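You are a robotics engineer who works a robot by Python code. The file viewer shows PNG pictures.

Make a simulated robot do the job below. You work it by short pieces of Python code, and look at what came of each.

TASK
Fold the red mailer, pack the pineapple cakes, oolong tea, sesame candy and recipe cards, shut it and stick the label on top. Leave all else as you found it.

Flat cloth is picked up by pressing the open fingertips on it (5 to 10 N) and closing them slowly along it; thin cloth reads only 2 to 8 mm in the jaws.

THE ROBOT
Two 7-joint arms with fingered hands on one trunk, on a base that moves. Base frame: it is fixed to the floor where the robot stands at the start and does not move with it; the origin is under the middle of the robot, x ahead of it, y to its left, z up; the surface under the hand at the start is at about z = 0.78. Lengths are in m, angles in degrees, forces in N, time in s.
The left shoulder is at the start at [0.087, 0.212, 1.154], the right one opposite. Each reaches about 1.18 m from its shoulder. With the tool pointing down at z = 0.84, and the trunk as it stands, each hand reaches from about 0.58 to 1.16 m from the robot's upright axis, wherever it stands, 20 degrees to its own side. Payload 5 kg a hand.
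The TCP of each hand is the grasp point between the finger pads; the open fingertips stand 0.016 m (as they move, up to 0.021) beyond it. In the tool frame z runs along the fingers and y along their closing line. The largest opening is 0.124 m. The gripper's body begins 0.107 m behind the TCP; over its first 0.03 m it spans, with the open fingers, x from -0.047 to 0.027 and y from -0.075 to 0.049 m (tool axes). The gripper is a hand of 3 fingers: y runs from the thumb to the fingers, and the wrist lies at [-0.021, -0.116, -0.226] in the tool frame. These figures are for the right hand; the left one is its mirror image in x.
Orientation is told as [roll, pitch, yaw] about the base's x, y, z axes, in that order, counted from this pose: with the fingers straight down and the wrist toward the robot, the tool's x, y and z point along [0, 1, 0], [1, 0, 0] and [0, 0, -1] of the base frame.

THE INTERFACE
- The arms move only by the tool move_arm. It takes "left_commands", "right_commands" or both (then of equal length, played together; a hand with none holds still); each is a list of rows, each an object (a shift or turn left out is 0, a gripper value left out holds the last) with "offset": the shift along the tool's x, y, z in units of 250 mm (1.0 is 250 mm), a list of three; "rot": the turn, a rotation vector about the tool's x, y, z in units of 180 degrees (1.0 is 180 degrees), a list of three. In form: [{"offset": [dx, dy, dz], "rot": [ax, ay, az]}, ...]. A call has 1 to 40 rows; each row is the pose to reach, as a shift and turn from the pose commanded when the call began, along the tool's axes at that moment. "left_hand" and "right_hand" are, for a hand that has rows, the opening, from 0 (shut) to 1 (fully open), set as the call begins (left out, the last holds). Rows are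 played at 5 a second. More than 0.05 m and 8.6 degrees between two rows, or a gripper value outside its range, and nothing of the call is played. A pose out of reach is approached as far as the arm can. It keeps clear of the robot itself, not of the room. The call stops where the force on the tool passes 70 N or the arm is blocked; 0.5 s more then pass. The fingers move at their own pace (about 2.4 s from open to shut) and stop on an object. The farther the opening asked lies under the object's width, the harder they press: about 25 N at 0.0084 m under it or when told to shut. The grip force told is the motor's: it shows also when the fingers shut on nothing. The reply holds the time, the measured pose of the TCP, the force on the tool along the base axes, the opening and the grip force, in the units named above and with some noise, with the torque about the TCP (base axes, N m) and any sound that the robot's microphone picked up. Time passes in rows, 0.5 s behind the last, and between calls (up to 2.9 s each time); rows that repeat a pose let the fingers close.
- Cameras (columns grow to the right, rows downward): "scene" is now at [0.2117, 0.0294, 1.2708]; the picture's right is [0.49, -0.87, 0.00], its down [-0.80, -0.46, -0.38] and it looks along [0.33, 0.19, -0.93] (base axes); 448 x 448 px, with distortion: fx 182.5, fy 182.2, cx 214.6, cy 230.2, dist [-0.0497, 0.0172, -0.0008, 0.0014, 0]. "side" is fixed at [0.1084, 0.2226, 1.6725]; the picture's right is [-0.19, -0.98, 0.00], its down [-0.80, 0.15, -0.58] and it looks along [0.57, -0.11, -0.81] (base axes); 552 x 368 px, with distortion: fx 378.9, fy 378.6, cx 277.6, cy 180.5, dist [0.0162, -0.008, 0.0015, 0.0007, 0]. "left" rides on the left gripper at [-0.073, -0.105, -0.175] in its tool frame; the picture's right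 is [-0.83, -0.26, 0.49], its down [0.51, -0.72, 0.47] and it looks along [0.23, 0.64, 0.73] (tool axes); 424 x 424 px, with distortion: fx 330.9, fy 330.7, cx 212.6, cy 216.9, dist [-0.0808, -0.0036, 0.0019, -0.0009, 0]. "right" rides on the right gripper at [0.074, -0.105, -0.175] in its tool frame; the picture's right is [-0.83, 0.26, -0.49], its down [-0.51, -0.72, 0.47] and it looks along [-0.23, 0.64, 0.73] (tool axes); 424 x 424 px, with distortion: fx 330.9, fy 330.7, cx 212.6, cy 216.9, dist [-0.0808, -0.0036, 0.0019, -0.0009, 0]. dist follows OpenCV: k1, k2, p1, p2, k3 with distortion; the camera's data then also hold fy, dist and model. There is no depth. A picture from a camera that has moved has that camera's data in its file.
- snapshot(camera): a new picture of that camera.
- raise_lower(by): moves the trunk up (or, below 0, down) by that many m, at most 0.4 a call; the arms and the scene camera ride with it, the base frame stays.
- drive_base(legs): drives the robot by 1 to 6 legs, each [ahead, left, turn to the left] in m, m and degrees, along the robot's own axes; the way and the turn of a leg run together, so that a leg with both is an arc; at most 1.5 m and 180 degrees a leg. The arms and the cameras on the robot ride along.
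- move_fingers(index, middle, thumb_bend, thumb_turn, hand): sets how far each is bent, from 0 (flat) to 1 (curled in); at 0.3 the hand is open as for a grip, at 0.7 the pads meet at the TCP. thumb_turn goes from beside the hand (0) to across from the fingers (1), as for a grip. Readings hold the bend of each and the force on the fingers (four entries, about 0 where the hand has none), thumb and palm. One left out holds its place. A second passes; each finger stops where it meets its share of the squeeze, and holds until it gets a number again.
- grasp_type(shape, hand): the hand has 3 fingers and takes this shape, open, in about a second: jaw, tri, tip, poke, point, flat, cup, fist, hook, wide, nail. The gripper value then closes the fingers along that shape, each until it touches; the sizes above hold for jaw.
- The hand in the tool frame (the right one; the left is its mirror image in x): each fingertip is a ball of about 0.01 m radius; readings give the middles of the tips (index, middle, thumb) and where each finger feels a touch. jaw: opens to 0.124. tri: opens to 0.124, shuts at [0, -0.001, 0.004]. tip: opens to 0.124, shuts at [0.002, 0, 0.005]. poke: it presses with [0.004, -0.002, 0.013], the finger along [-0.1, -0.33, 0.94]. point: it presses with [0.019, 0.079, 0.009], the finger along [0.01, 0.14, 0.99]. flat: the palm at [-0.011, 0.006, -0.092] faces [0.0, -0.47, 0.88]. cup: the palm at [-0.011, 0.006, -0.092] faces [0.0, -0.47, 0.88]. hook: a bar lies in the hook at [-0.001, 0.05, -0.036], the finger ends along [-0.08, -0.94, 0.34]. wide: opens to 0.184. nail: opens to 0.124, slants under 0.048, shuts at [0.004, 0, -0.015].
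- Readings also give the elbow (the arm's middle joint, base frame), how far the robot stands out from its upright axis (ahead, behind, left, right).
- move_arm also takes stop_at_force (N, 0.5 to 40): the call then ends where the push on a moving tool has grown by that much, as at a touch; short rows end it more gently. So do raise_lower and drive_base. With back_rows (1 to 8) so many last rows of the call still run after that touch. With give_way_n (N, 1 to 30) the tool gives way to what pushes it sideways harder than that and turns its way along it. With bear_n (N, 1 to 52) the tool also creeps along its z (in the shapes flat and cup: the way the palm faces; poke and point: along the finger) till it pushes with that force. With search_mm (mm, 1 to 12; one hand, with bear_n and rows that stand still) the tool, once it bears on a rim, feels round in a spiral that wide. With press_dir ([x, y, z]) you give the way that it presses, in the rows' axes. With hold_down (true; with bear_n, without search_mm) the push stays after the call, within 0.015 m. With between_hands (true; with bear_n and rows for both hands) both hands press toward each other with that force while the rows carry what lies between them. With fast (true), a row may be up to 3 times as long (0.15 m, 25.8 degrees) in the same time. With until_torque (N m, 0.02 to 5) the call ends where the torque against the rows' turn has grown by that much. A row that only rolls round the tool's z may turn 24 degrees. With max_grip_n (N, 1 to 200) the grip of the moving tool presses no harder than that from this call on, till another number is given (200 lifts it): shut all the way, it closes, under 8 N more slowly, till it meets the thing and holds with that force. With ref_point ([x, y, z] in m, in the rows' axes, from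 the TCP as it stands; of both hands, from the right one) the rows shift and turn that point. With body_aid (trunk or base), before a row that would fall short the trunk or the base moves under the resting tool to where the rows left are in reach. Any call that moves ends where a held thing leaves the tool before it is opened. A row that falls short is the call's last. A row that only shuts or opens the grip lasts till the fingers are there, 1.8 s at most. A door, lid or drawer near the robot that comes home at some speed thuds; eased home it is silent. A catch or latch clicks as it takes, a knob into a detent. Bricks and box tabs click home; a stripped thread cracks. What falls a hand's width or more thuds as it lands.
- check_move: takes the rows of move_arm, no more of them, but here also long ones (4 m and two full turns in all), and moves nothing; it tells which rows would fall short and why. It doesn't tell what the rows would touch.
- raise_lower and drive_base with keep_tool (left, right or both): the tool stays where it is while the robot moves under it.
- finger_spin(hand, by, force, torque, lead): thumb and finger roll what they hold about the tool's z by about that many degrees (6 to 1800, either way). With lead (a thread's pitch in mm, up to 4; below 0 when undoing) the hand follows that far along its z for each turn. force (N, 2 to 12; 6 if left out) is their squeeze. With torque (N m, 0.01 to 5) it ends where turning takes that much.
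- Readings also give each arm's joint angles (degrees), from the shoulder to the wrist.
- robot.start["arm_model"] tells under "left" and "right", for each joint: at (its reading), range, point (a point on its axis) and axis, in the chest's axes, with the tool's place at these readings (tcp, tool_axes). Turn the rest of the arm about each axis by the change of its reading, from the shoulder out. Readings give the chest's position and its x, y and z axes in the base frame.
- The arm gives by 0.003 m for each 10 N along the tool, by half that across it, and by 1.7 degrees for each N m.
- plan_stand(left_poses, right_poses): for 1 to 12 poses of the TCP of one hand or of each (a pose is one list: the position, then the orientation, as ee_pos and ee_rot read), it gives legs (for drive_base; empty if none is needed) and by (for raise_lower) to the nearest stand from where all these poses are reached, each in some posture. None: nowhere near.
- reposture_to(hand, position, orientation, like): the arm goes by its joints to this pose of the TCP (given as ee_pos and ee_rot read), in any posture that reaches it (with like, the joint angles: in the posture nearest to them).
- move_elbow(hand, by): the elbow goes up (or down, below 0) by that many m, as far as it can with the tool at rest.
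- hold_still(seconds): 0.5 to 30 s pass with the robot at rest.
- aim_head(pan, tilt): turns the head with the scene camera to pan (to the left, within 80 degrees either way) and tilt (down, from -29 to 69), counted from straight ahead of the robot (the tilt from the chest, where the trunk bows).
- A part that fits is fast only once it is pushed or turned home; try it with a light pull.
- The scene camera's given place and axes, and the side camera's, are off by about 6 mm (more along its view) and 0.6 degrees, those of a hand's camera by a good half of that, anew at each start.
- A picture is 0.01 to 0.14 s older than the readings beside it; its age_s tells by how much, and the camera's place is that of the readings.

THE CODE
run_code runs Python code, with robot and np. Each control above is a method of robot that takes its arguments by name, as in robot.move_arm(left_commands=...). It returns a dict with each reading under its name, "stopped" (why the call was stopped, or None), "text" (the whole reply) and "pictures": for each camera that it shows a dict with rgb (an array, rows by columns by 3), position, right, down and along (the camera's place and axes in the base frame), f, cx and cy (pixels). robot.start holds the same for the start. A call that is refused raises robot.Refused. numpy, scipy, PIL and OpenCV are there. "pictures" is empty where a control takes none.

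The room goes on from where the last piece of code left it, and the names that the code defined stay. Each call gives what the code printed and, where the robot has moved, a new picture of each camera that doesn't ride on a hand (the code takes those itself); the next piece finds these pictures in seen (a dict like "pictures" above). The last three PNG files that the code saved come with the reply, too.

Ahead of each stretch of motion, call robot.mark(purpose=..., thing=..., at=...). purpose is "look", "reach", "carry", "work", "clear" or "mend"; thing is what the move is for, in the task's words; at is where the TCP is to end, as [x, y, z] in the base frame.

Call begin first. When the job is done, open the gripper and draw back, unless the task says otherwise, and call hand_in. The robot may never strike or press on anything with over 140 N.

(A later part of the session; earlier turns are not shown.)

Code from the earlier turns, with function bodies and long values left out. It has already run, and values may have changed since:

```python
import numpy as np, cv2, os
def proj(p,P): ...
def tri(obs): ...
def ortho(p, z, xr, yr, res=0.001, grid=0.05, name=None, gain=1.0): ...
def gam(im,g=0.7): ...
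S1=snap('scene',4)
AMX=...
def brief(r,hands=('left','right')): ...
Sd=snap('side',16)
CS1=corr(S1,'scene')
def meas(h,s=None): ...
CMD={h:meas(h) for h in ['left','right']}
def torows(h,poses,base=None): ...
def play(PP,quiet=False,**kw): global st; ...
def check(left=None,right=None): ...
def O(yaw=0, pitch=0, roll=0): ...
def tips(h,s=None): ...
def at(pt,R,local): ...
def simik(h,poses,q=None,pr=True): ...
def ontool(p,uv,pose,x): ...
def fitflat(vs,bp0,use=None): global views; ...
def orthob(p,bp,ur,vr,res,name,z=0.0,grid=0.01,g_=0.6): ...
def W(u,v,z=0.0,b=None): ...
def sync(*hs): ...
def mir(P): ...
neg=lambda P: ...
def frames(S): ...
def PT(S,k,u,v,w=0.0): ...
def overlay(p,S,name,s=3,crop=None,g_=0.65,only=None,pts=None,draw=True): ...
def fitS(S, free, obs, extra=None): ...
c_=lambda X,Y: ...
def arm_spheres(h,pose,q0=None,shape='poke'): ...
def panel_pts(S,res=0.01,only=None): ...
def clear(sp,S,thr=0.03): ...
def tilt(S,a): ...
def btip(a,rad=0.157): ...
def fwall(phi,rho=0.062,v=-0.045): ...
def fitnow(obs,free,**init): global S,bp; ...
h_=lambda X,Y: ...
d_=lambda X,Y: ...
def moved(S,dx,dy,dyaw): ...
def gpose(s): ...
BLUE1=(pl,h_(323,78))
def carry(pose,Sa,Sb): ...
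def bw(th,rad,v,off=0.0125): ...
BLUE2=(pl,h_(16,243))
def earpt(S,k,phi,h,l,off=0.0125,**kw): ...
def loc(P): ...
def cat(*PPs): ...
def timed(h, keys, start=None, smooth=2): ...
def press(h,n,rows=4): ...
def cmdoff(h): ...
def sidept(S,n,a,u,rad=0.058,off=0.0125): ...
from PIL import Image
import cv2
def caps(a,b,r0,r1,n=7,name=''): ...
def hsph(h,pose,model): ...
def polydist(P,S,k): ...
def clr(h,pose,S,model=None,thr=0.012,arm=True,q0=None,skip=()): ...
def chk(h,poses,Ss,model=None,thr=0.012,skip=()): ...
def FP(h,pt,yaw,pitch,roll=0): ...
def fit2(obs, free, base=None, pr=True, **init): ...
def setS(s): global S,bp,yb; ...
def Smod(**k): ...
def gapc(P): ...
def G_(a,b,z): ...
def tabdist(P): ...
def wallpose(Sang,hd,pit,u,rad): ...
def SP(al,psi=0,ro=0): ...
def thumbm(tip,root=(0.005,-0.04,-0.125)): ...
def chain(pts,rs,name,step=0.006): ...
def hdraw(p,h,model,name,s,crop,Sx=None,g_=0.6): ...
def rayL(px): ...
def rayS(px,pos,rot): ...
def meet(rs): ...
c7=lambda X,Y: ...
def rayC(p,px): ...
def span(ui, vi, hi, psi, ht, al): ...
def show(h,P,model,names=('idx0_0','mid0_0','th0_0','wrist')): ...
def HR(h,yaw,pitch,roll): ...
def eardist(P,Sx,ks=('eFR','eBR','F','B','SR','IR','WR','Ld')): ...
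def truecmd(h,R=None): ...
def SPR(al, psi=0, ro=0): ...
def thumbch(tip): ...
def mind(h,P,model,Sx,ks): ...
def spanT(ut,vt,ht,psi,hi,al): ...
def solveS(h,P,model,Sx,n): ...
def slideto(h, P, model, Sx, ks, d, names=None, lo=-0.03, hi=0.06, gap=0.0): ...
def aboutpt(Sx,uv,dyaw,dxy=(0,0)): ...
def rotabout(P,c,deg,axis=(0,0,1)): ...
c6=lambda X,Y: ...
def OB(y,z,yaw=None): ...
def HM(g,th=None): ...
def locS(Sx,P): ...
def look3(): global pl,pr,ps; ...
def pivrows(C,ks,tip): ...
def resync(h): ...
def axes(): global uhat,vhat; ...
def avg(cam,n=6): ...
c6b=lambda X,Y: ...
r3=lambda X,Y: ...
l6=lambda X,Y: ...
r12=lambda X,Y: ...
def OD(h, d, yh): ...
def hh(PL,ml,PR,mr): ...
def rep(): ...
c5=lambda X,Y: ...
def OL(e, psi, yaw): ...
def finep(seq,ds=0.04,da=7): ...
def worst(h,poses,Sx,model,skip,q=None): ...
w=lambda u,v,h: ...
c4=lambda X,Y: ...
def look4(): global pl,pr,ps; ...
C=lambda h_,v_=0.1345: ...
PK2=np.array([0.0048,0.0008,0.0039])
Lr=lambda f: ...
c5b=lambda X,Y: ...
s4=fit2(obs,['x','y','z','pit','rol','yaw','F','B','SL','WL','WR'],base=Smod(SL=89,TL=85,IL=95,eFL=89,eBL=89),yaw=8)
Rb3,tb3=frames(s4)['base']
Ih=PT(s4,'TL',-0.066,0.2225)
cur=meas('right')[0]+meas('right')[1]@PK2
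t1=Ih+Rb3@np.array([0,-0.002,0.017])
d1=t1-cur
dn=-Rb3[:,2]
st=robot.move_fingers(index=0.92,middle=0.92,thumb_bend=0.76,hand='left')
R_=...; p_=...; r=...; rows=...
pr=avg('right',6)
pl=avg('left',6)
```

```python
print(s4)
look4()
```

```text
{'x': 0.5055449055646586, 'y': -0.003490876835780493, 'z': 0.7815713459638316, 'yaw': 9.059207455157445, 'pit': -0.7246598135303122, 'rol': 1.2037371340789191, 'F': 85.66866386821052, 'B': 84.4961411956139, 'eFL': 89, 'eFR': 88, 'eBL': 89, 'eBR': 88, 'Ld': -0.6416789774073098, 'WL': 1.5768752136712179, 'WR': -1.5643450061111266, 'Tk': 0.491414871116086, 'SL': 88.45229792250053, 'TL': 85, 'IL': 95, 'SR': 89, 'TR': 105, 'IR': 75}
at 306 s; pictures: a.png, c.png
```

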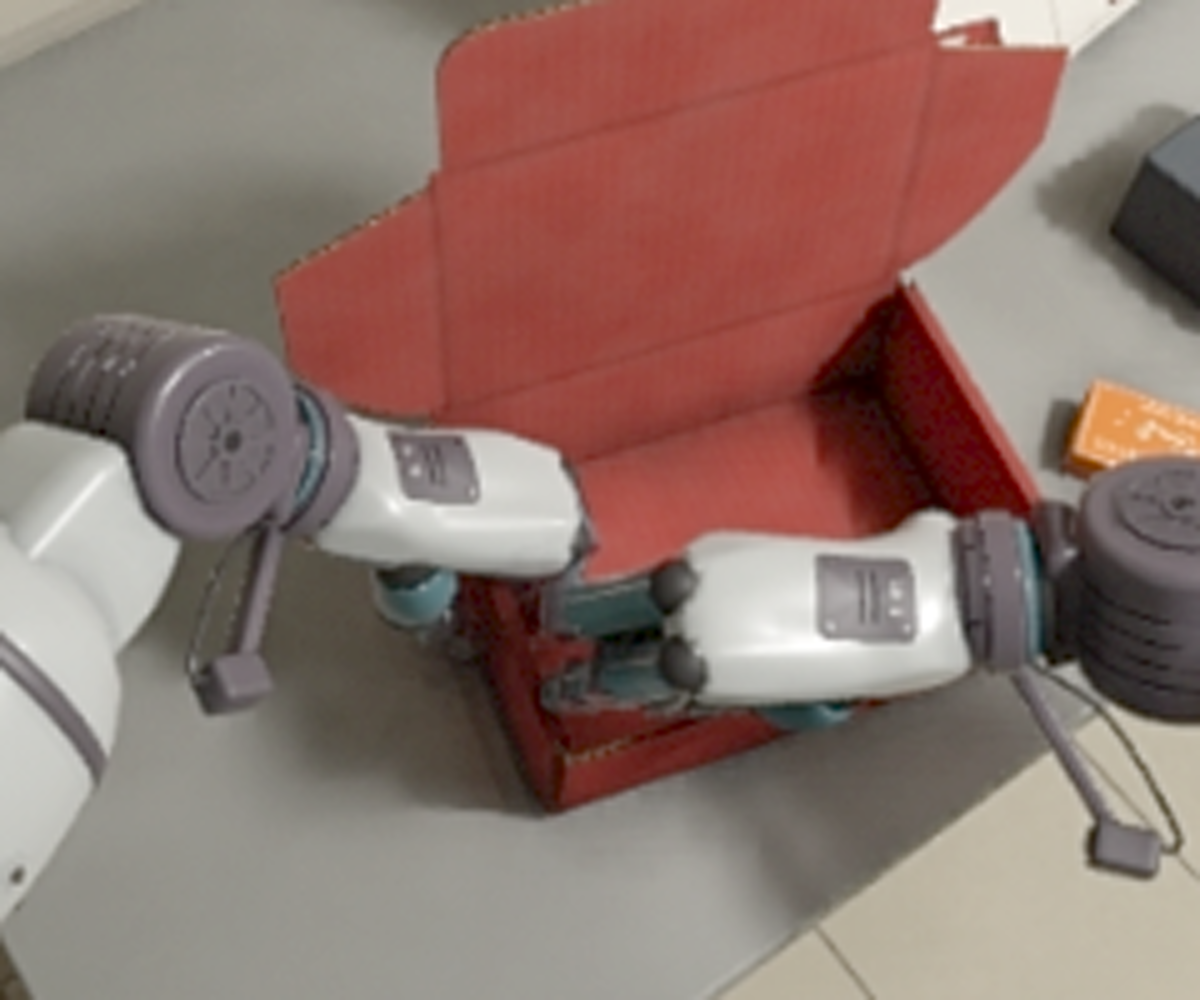

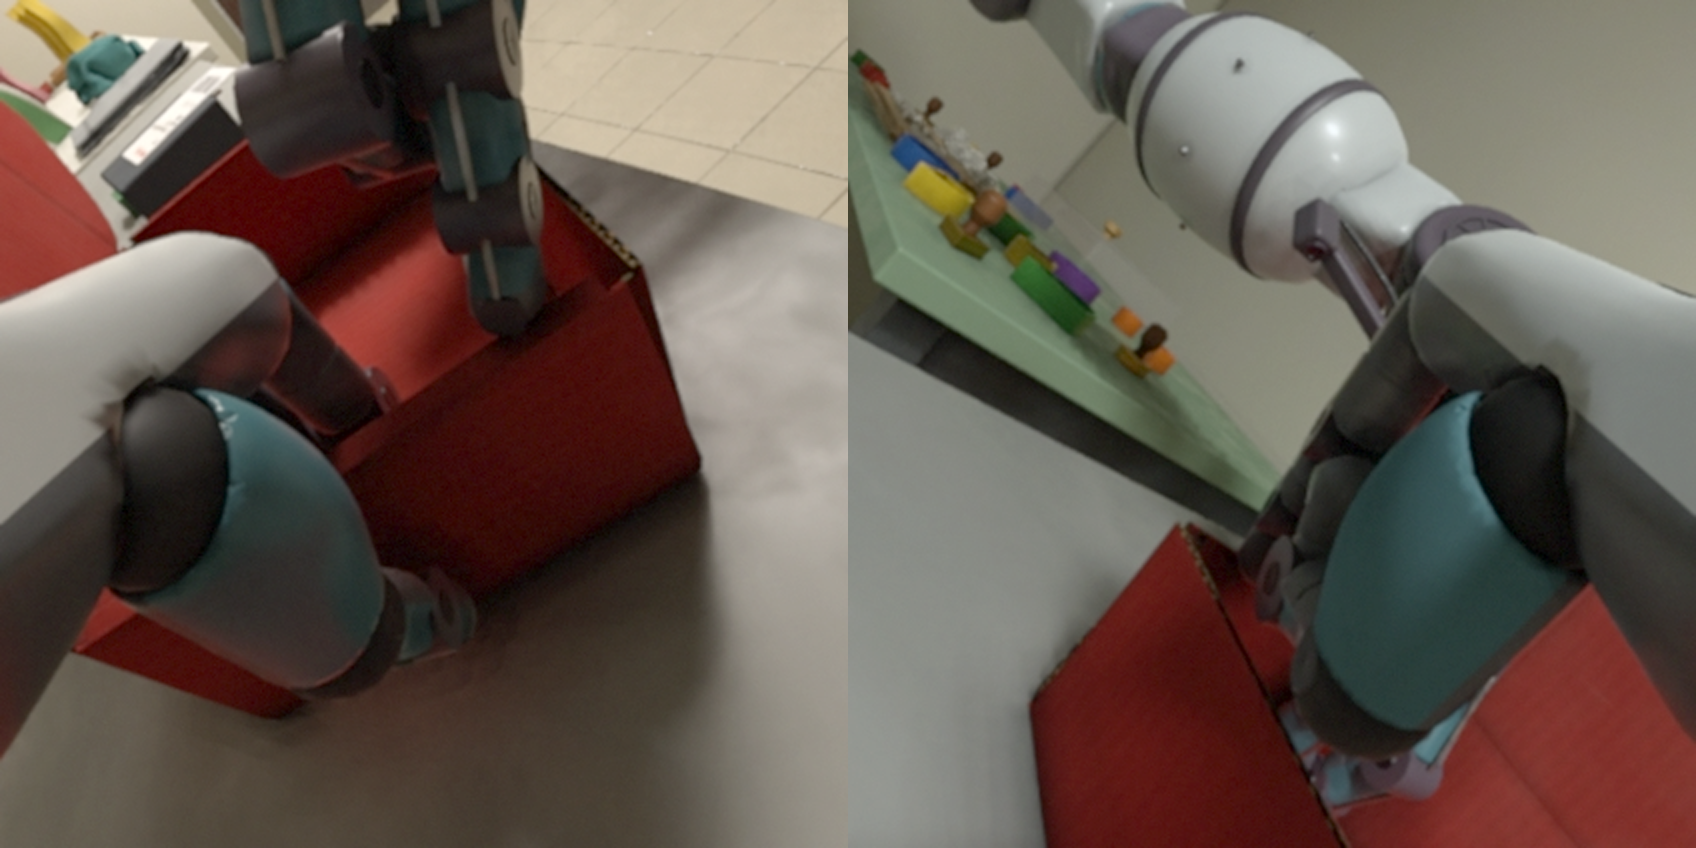

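```python
pc=avg('scene',4)
im=cv2.resize(gam(pc['rgb'],0.55)[120:340,100:380],None,fx=5,fy=5,interpolation=cv2.INTER_CUBIC)
Image.fromarray(im).save('a.png')
print({k:v for k,v in st.items() if k not in('pictures','text')})
print(tips('left'),tips('right'))
print([locS(s4,p).round(4) for p in tips('left')])
print([locS(s4,p).round(4) for p in tips('right')])
```

```text
{'stopped': "stopped in row 5 (right hand): the force on the tool changed by as much as was asked; the commanded pose now lies on the row's line, as far along as the tool got", 'time_s': 306.5, 'left_ee_pos': [0.4902, 0.1217, 0.8064], 'left_ee_rot': [0.0, -4.6, -85.9], 'left_ft_force': [-0.2, -0.5, 0.4], 'left_ft_torque': [0.07, 0.05, -0.09], 'left_finger_gap': 0.011, 'left_gripper_force': 21.5, 'left_shape': 'fingers', 'left_bend': [0.69, 0.7, 0.69, 1.0], 'left_finger forces': [9.4, 12.4, 0.1, 0.0, 21.0, 0.1], 'left_fingertips': [[-0.0102, 0.0109, 0.0042], [0.0152, 0.0101, 0.005], [-0.0013, -0.0123, 0.0036]], 'left_touch': [[-0.0103, 0.0042, 0.0036], [0.0158, 0.0026, 0.0029], [-0.0002, -0.0054, 0.0043]], 'left_joint angles': [60.0, 26.5, -60.1, 82.6, 80.7, -59.9, -49.2], 'left_elbow': [0.1709, 0.5518, 1.0468], 'right_ee_pos': [0.4245, 0.101, 0.8763], 'right_ee_rot': [-13.6, -41.4, 86.3], 'right_ft_force': [0.0, -0.6, 10.3], 'right_ft_torque': [0.17, 0.04, -0.01], 'right_finger_gap': 0.0001, 'right_gripper_force': 0.0, 'right_shape': 'poke', 'right_bend': [0.71, 0.93, 1.0, 1.0], 'right_finger forces': [11.3, 0.0, 0.0, 0.0, 0.0, 0.0], 'right_fingertips': [[0.0036, 0.0021, 0.0043], [-0.0132, -0.0042, -0.0569], [0.0096, -0.0041, -0.0496]], 'right_touch': [[0.0079, 0.0041, 0.0156], None, None], 'right_joint angles': [61.0, 53.0, -78.7, 98.9, -15.2, 26.9, 57.8], 'right_elbow': [0.084, -0.4202, 1.129], "right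 joints allow a turn about the tool's z of": [180.0, -230.0], 'trunk travel left (down, up)': [-0.528, 0.036], 'robot x, y, heading': [-0.187, 0.1489, 0.5], 'stands out': [0.753, 0.26, 0.493, 0.66], 'chest position': [-0.173, 0.1492, 1.3498], 'chest axes': [[0.9669, 0.0076, -0.2552], [-0.0079, 1.0, -0.0001], [0.2552, 0.0021, 0.9669]], 'head pan, tilt': [-0.1, 42.1], 'stopped in row 5 (right hand)': "the force on the tool changed by as much as was asked; the commanded pose now lies on the row's line, as far along as the tool got"}
[[0.480827   0.10979767 0.8030877 ]
 [0.50610957 0.11234509 0.80222611]
 [0.48804738 0.13354808 0.80182515]] [[0.42233338 0.10604929 0.87391874]
 [0.4212555  0.05934588 0.91733532]
 [0.40139038 0.06896054 0.90805765]]
[array([-0.0063,  0.1162,  0.0192]), array([0.0191, 0.1147, 0.018 ]), array([0.0046, 0.1385, 0.0173])]
[array([-0.0638,  0.1232,  0.0906]), array([-0.0716,  0.0782,  0.1351]), array([-0.0898,  0.0906,  0.1258])]
at 306 s; pictures: a.png
```

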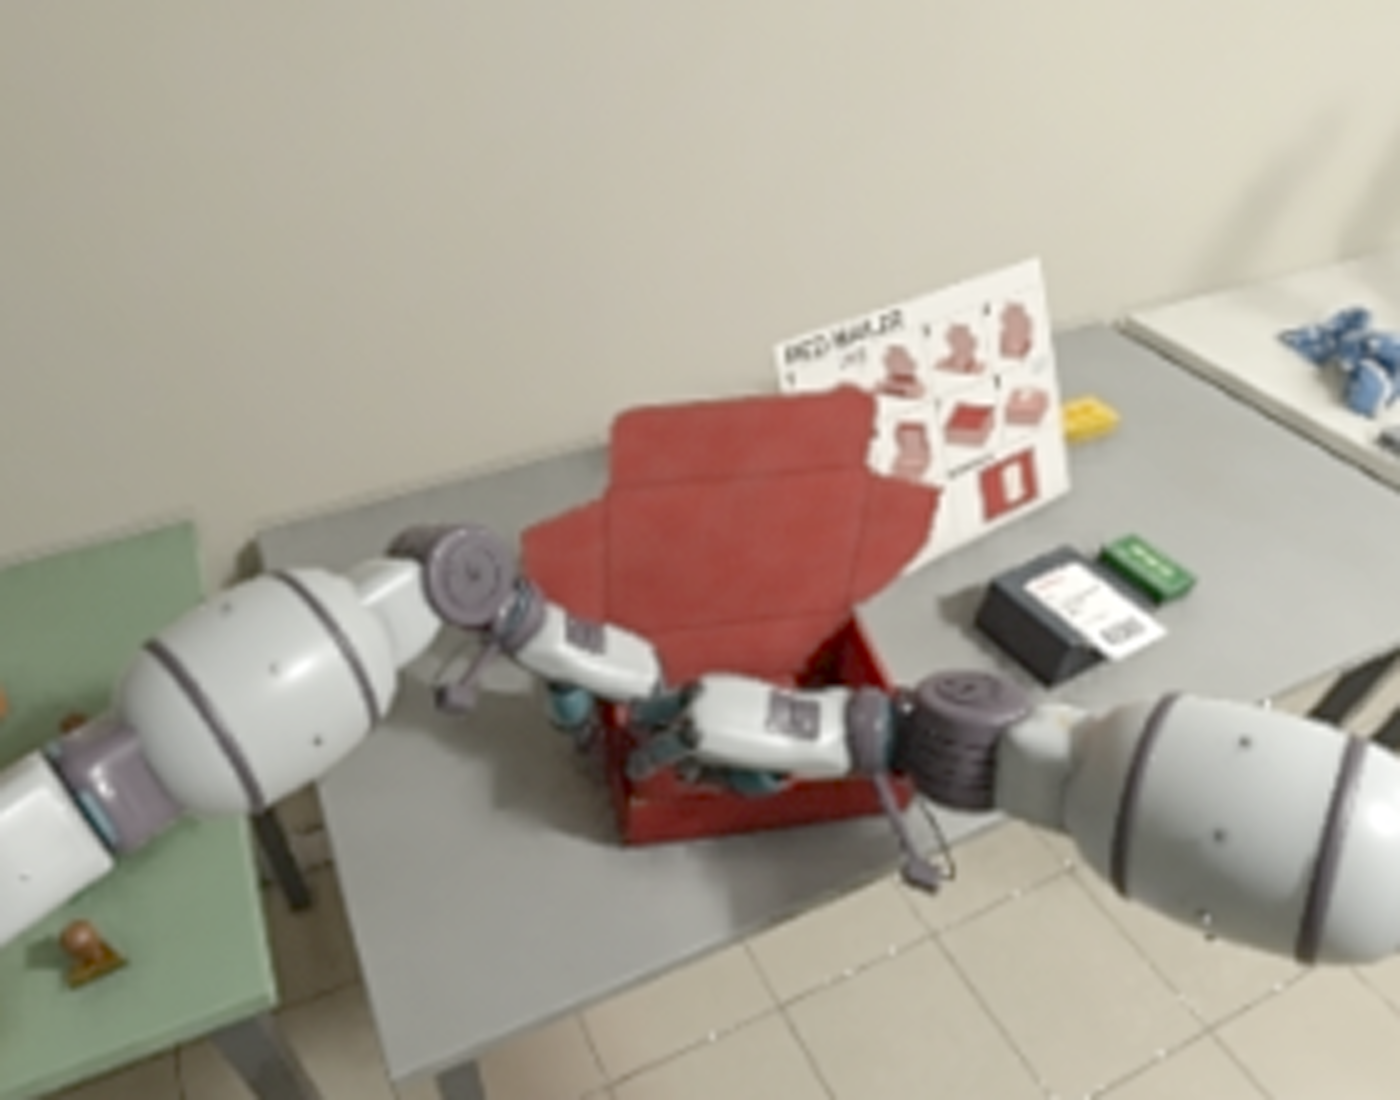

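```python
resync('right')
robot.mark(purpose='work',thing='red mailer: press the left inner wall down into its slots',at=[0.4245,0.101,0.873])
r=play({'right':[CMD['right']]*5},bear_n=18,hold_down=True,press_dir=(CMD['right'][1].T@dn).tolist())
print(r['text'][-300:])
r=robot.move_fingers(index=0.69,middle=0.70,hand='left'); st=r; brief(r,['left','right'])
print([l for l in r['text'].split('\n') if 'heard' in l or 'click' in l])
print([locS(s4,p).round(4) for p in tips('left')],[locS(s4,p).round(4) for p in tips('right')][:1])
look4()
```

```text
t 308.0 stopped: None
right pos [0.4252, 0.1009, 0.8745] rot [-13.7, -41.6, 86.0] F [-1.7, -0.6, 18.4] T [0.23, 0.07, 0.01] gap 0.0001 gf 0.0 ff [20.3, 0.0, 0.0, 0.0, 0.0, 0.0] 
   q [60.4, 53.0, -78.1, 98.9, -14.9, 26.6, 57.3] elbow [0.0863, -0.4208, 1.1283]
  >> right joints allow a turn about the tool's z of: [180.0, -230.0]
[180.0, -230.0]
trunk travel left (down, up): [-0.528, 0.036]
robot x, y, heading: [-0.187, 0.1489, 0.5]
stands out: [0.753, 0.26, 0.493, 0.66]
chest position: [-0.1737, 0.1496, 1.3502]
chest axes: [[0.9671, 0.0076, -0.2543], [-0.0079, 1.0, 0.0], [0.2542, 0.002, 0.9671]]
head pan, tilt: [-0.1, 42.1]
t 308.9 stopped: None
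left pos [0.4897, 0.1243, 0.8071] rot [0.1, -4.6, -85.9] F [-1.2, 3.4, 0.3] T [0.01, -0.07, -0.08] gap 0.0106 gf 16.9 ff [6.7, 8.4, 0.0, 0.0, 18.5, 0.0] 
   q [59.9, 26.6, -60.0, 82.6, 80.7, -59.8, -49.4] elbow [0.1692, 0.5498, 1.0476]
right pos [0.4239, 0.1004, 0.8748] rot [-13.8, -41.6, 86.0] F [0.2, -2.3, 19.2] T [0.24, 0.04, 0.01] gap 0.0001 gf 0.0 ff [20.3, 0.0, 0.1, 0.1, 0.0, 0.1] 
   q [60.4, 53.0, -78.1, 98.9, -14.9, 26.6, 57.3] elbow [0.0844, -0.4206, 1.1279]
  >> heard: click, click
['heard: click, click']
[array([-0.0036,  0.1153,  0.0186]), array([0.0192, 0.1139, 0.0162]), array([0.0059, 0.1386, 0.0182])] [array([-0.0662,  0.122 ,  0.0878])]
at 309 s; pictures: scene, side, a.png, c.png
```

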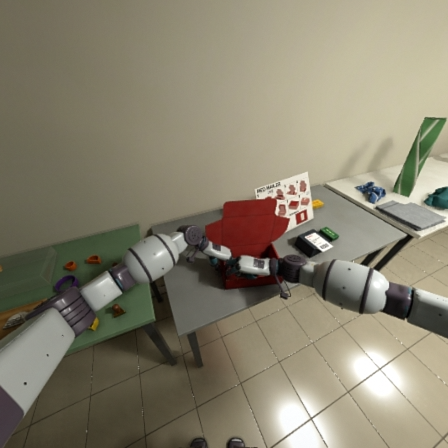

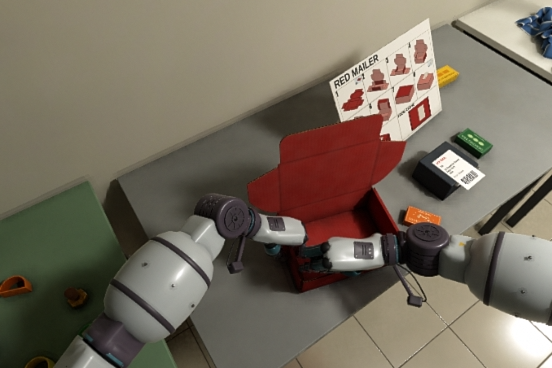

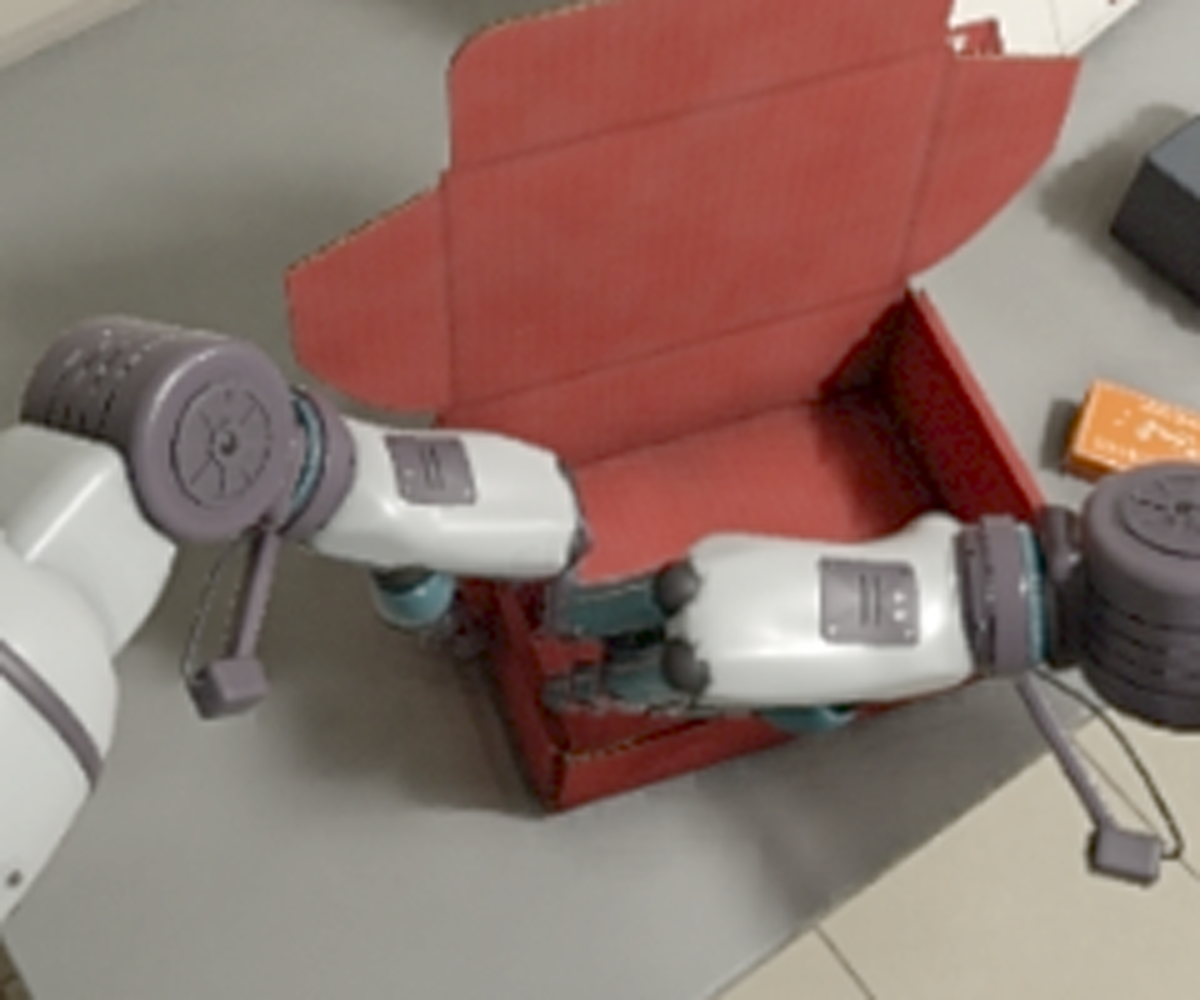

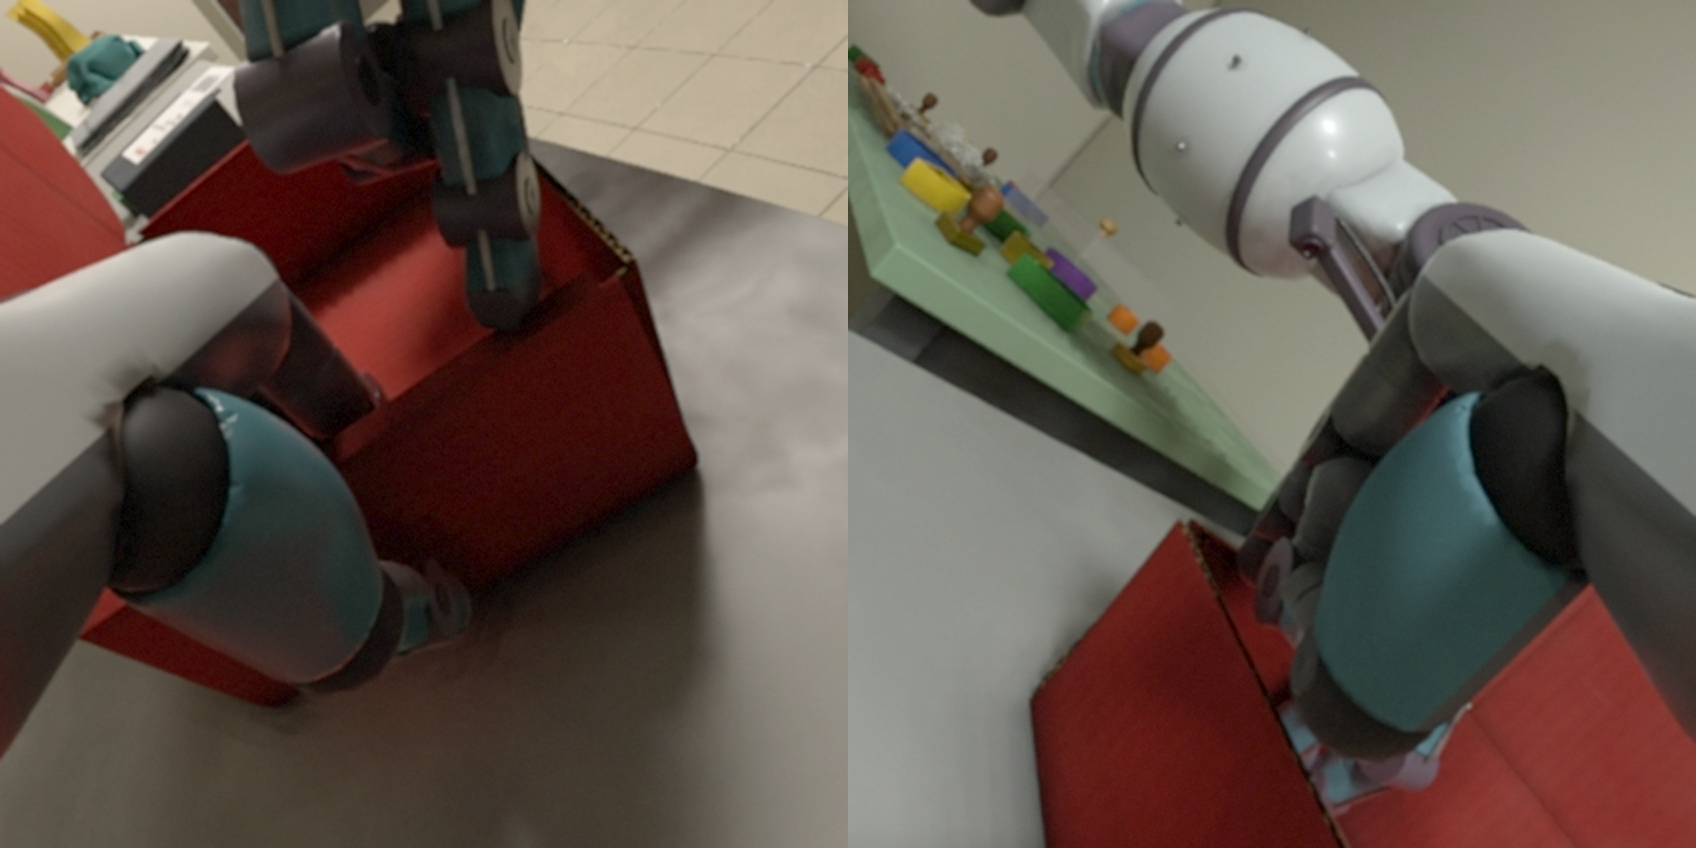

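```python
def pics_in_ns():
    out=[]
    for k,v in list(globals().items()):
        if isinstance(v,dict) and 'rgb' in v: out.append((k,v['rgb'].shape[:2],np.round(v['position'],2).tolist(),np.round(v['along'],2).tolist()))
    return out
for x in pics_in_ns(): print(x)
for n in ['BLUE1','BLUE2']:
    v=globals()[n]; print(n,[ (np.round(e['position'],3),np.round(e['along'],2)) if isinstance(e,dict) else e for e in v])
print(tri([BLUE1,BLUE2]))
```

```text
('S1', (448, 448), [0.24, -0.03, 1.3], [0.69, -0.28, -0.67])
('Sd', (368, 552), [0.11, 0.22, 1.67], [0.57, -0.11, -0.81])
('CS1', (448, 448), [0.25, -0.03, 1.31], [0.69, -0.28, -0.67])
('pr', (424, 424), [0.3, -0.07, 0.92], [0.46, 0.88, -0.07])
('pl', (424, 424), [0.41, 0.24, 0.97], [0.29, -0.68, -0.68])
('ps', (368, 552), [0.11, 0.22, 1.67], [0.57, -0.11, -0.81])
('OR1', (424, 424), [0.56, -0.34, 0.95], [0.09, 0.66, -0.75])
('pc', (448, 448), [-0.02, 0.15, 1.52], [0.74, 0.0, -0.67])
BLUE1 [(array([0.512, 0.554, 0.988]), array([ 0.58, -0.54, -0.61])), (161.25, 38.75)]
BLUE2 [(array([0.431, 0.518, 0.992]), array([ 0.33, -0.64, -0.7 ])), (7.75, 121.25)]
(array([ 1.11951252, -0.32974833,  0.79907792]), [array([0.4, 0.6]), array([-0.6, -0.4])])
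at 309 s; pictures: none, as the robot has not moved
```

```python
a=cv2.resize(gam(BLUE1[0]['rgb'],0.7),None,fx=2,fy=2,interpolation=cv2.INTER_CUBIC); b=cv2.resize(gam(BLUE2[0]['rgb'],0.7),None,fx=2,fy=2,interpolation=cv2.INTER_CUBIC)
Image.fromarray(np.hstack([a,b])).save('a.png')
a=cv2.resize(gam(BLUE1[0]['rgb'],0.7)[10:70,120:200],None,fx=10,fy=10,interpolation=cv2.INTER_CUBIC); b=cv2.resize(gam(BLUE2[0]['rgb'],0.7)[90:150,0:80],None,fx=10,fy=10,interpolation=cv2.INTER_CUBIC)
Image.fromarray(np.hstack([a,b])).save('b.png')
ps=avg('side',6)
pp=dict(ps); pp['rgb']=gam(ps['rgb'],0.7)
_=ortho(pp,0.80,(0.2,1.45),(-1.0,0.45),res=0.0012,grid=0.1,name='c.png')
```

```text
at 309 s; pictures: a.png, b.png, c.png
```

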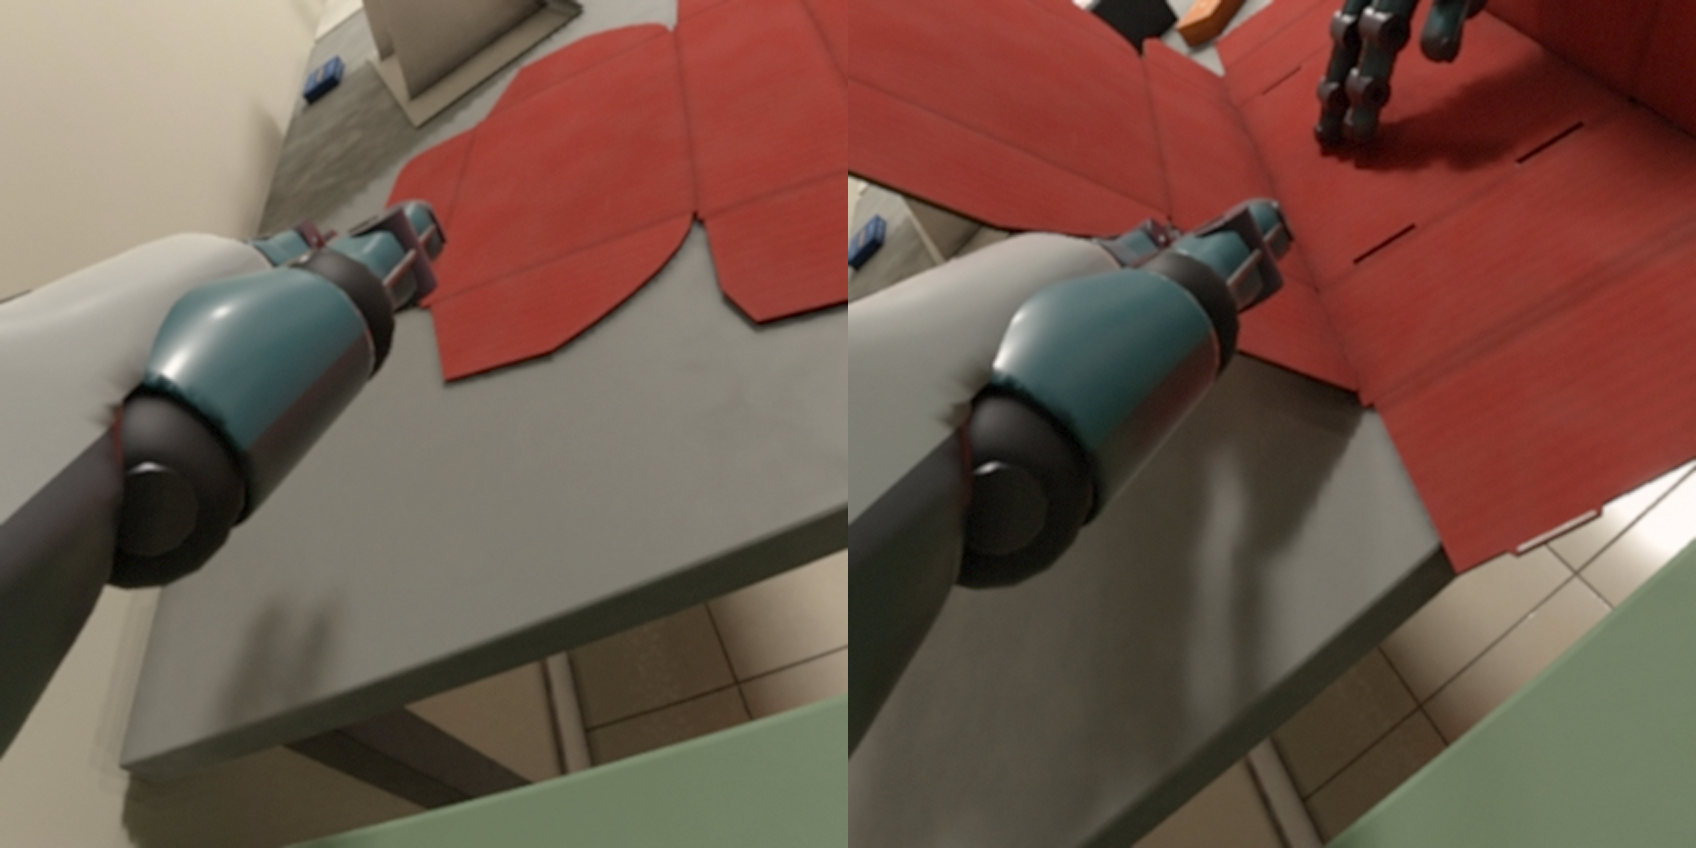

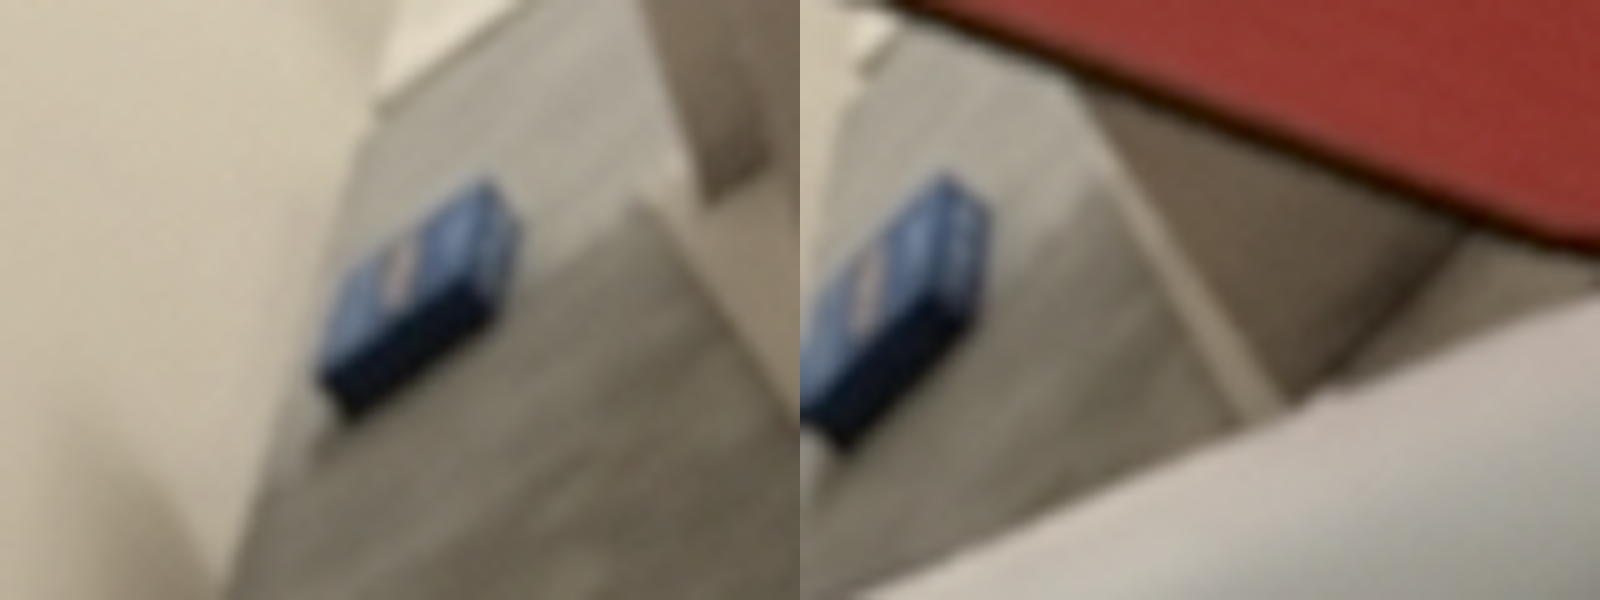

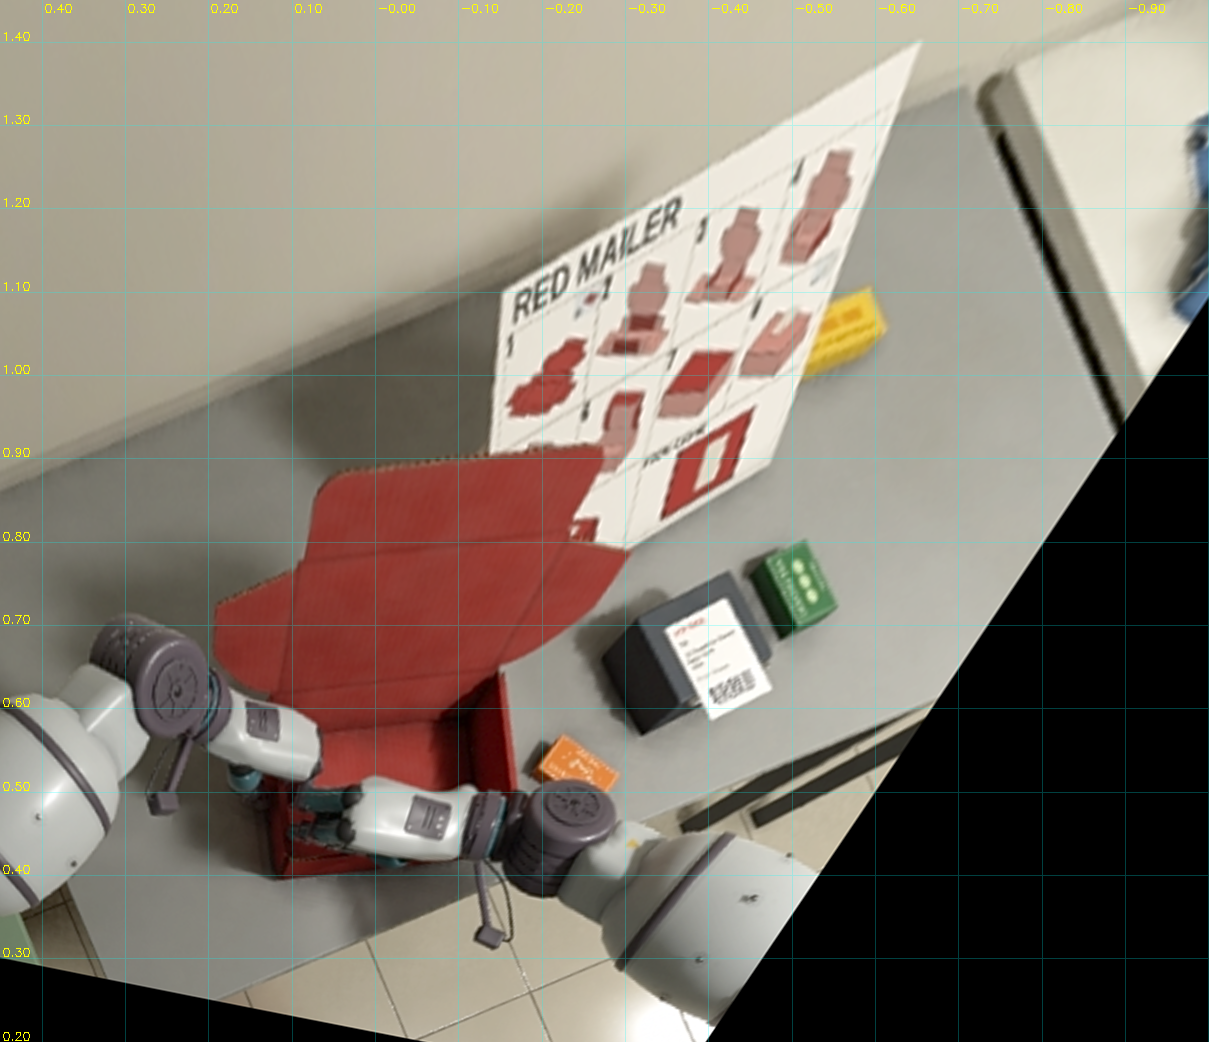

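```python
ps=avg('side',12); pc=avg('scene',12)
PS0,PC0=ps,pc
def crop(p,x0,y0,w,h,s,g=0.7):
    return cv2.resize(np.ascontiguousarray(gam(p['rgb'],g)[y0:y0+h,x0:x0+w]),None,fx=s,fy=s,interpolation=cv2.INTER_CUBIC)
A=np.hstack([crop(ps,420,50,50,50,12),crop(ps,448,117,50,50,12),crop(Sd,398,192,50,50,12)])
for nm,p in (('S1',S1),('CS1',CS1),('pc',pc)):
    print(nm,np.round(proj(p,np.array([[1.05,-0.56,0.8],[0.75,-0.515,0.8],[0.524,-0.243,0.8]])),0).tolist())
uv=proj(S1,np.array([[1.05,-0.56,0.8],[0.75,-0.515,0.8],[0.524,-0.243,0.8]])).round().astype(int)-25
print(uv)
B=np.hstack([crop(S1,u,v,50,50,12) for u,v in uv]); UVS1=uv
Image.fromarray(np.vstack([A,B])).save('a.png')
m=AMX['right']; print(m['rng']); print(robot.start.get('chest position'),robot.start.get('stands out'),robot.start.get('trunk travel left (down, up)'),robot.start.get('right_joint angles'),robot.start.get('left_joint angles'),robot.start.get('left_ee_pos'),robot.start.get('right_ee_pos'),robot.start.get('chest axes'))
print(AMX['left']['rng'])
```

```text
S1 [[247.0, 185.0], [271.0, 217.0], [242.0, 276.0]]
CS1 [[247.0, 186.0], [272.0, 218.0], [243.0, 277.0]]
pc [[316.0, 204.0], [330.0, 232.0], [296.0, 264.0]]
[[222 160]
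 [246 192]
 [217 251]]
[[ -66.  170.]
 [ -23.  147.]
 [-147.  147.]
 [   2.  144.]
 [-164.  164.]
 [-115.  115.]
 [-172.  172.]]
[0.0709, -0.0002, 1.1655] [0.771, 0.285, 0.712, 0.506] [-0.347, 0.216] [83.2, 27.7, -37.6, 125.4, 33.6, -115.2, 51.7] [34.3, 55.8, 26.9, 139.1, 62.0, -102.0, 28.0] [0.5146, 0.4193, 0.9756] [0.6733, -0.0824, 0.9682] [[0.8415, 0.0, -0.5403], [0.0, 1.0, 0.0], [0.5403, 0.0, 0.8415]]
[[ -66.  170.]
 [ -23.  147.]
 [-147.  147.]
 [   2.  144.]
 [-164.  164.]
 [-115.  115.]
 [-172.  172.]]
at 309 s; pictures: a.png
```

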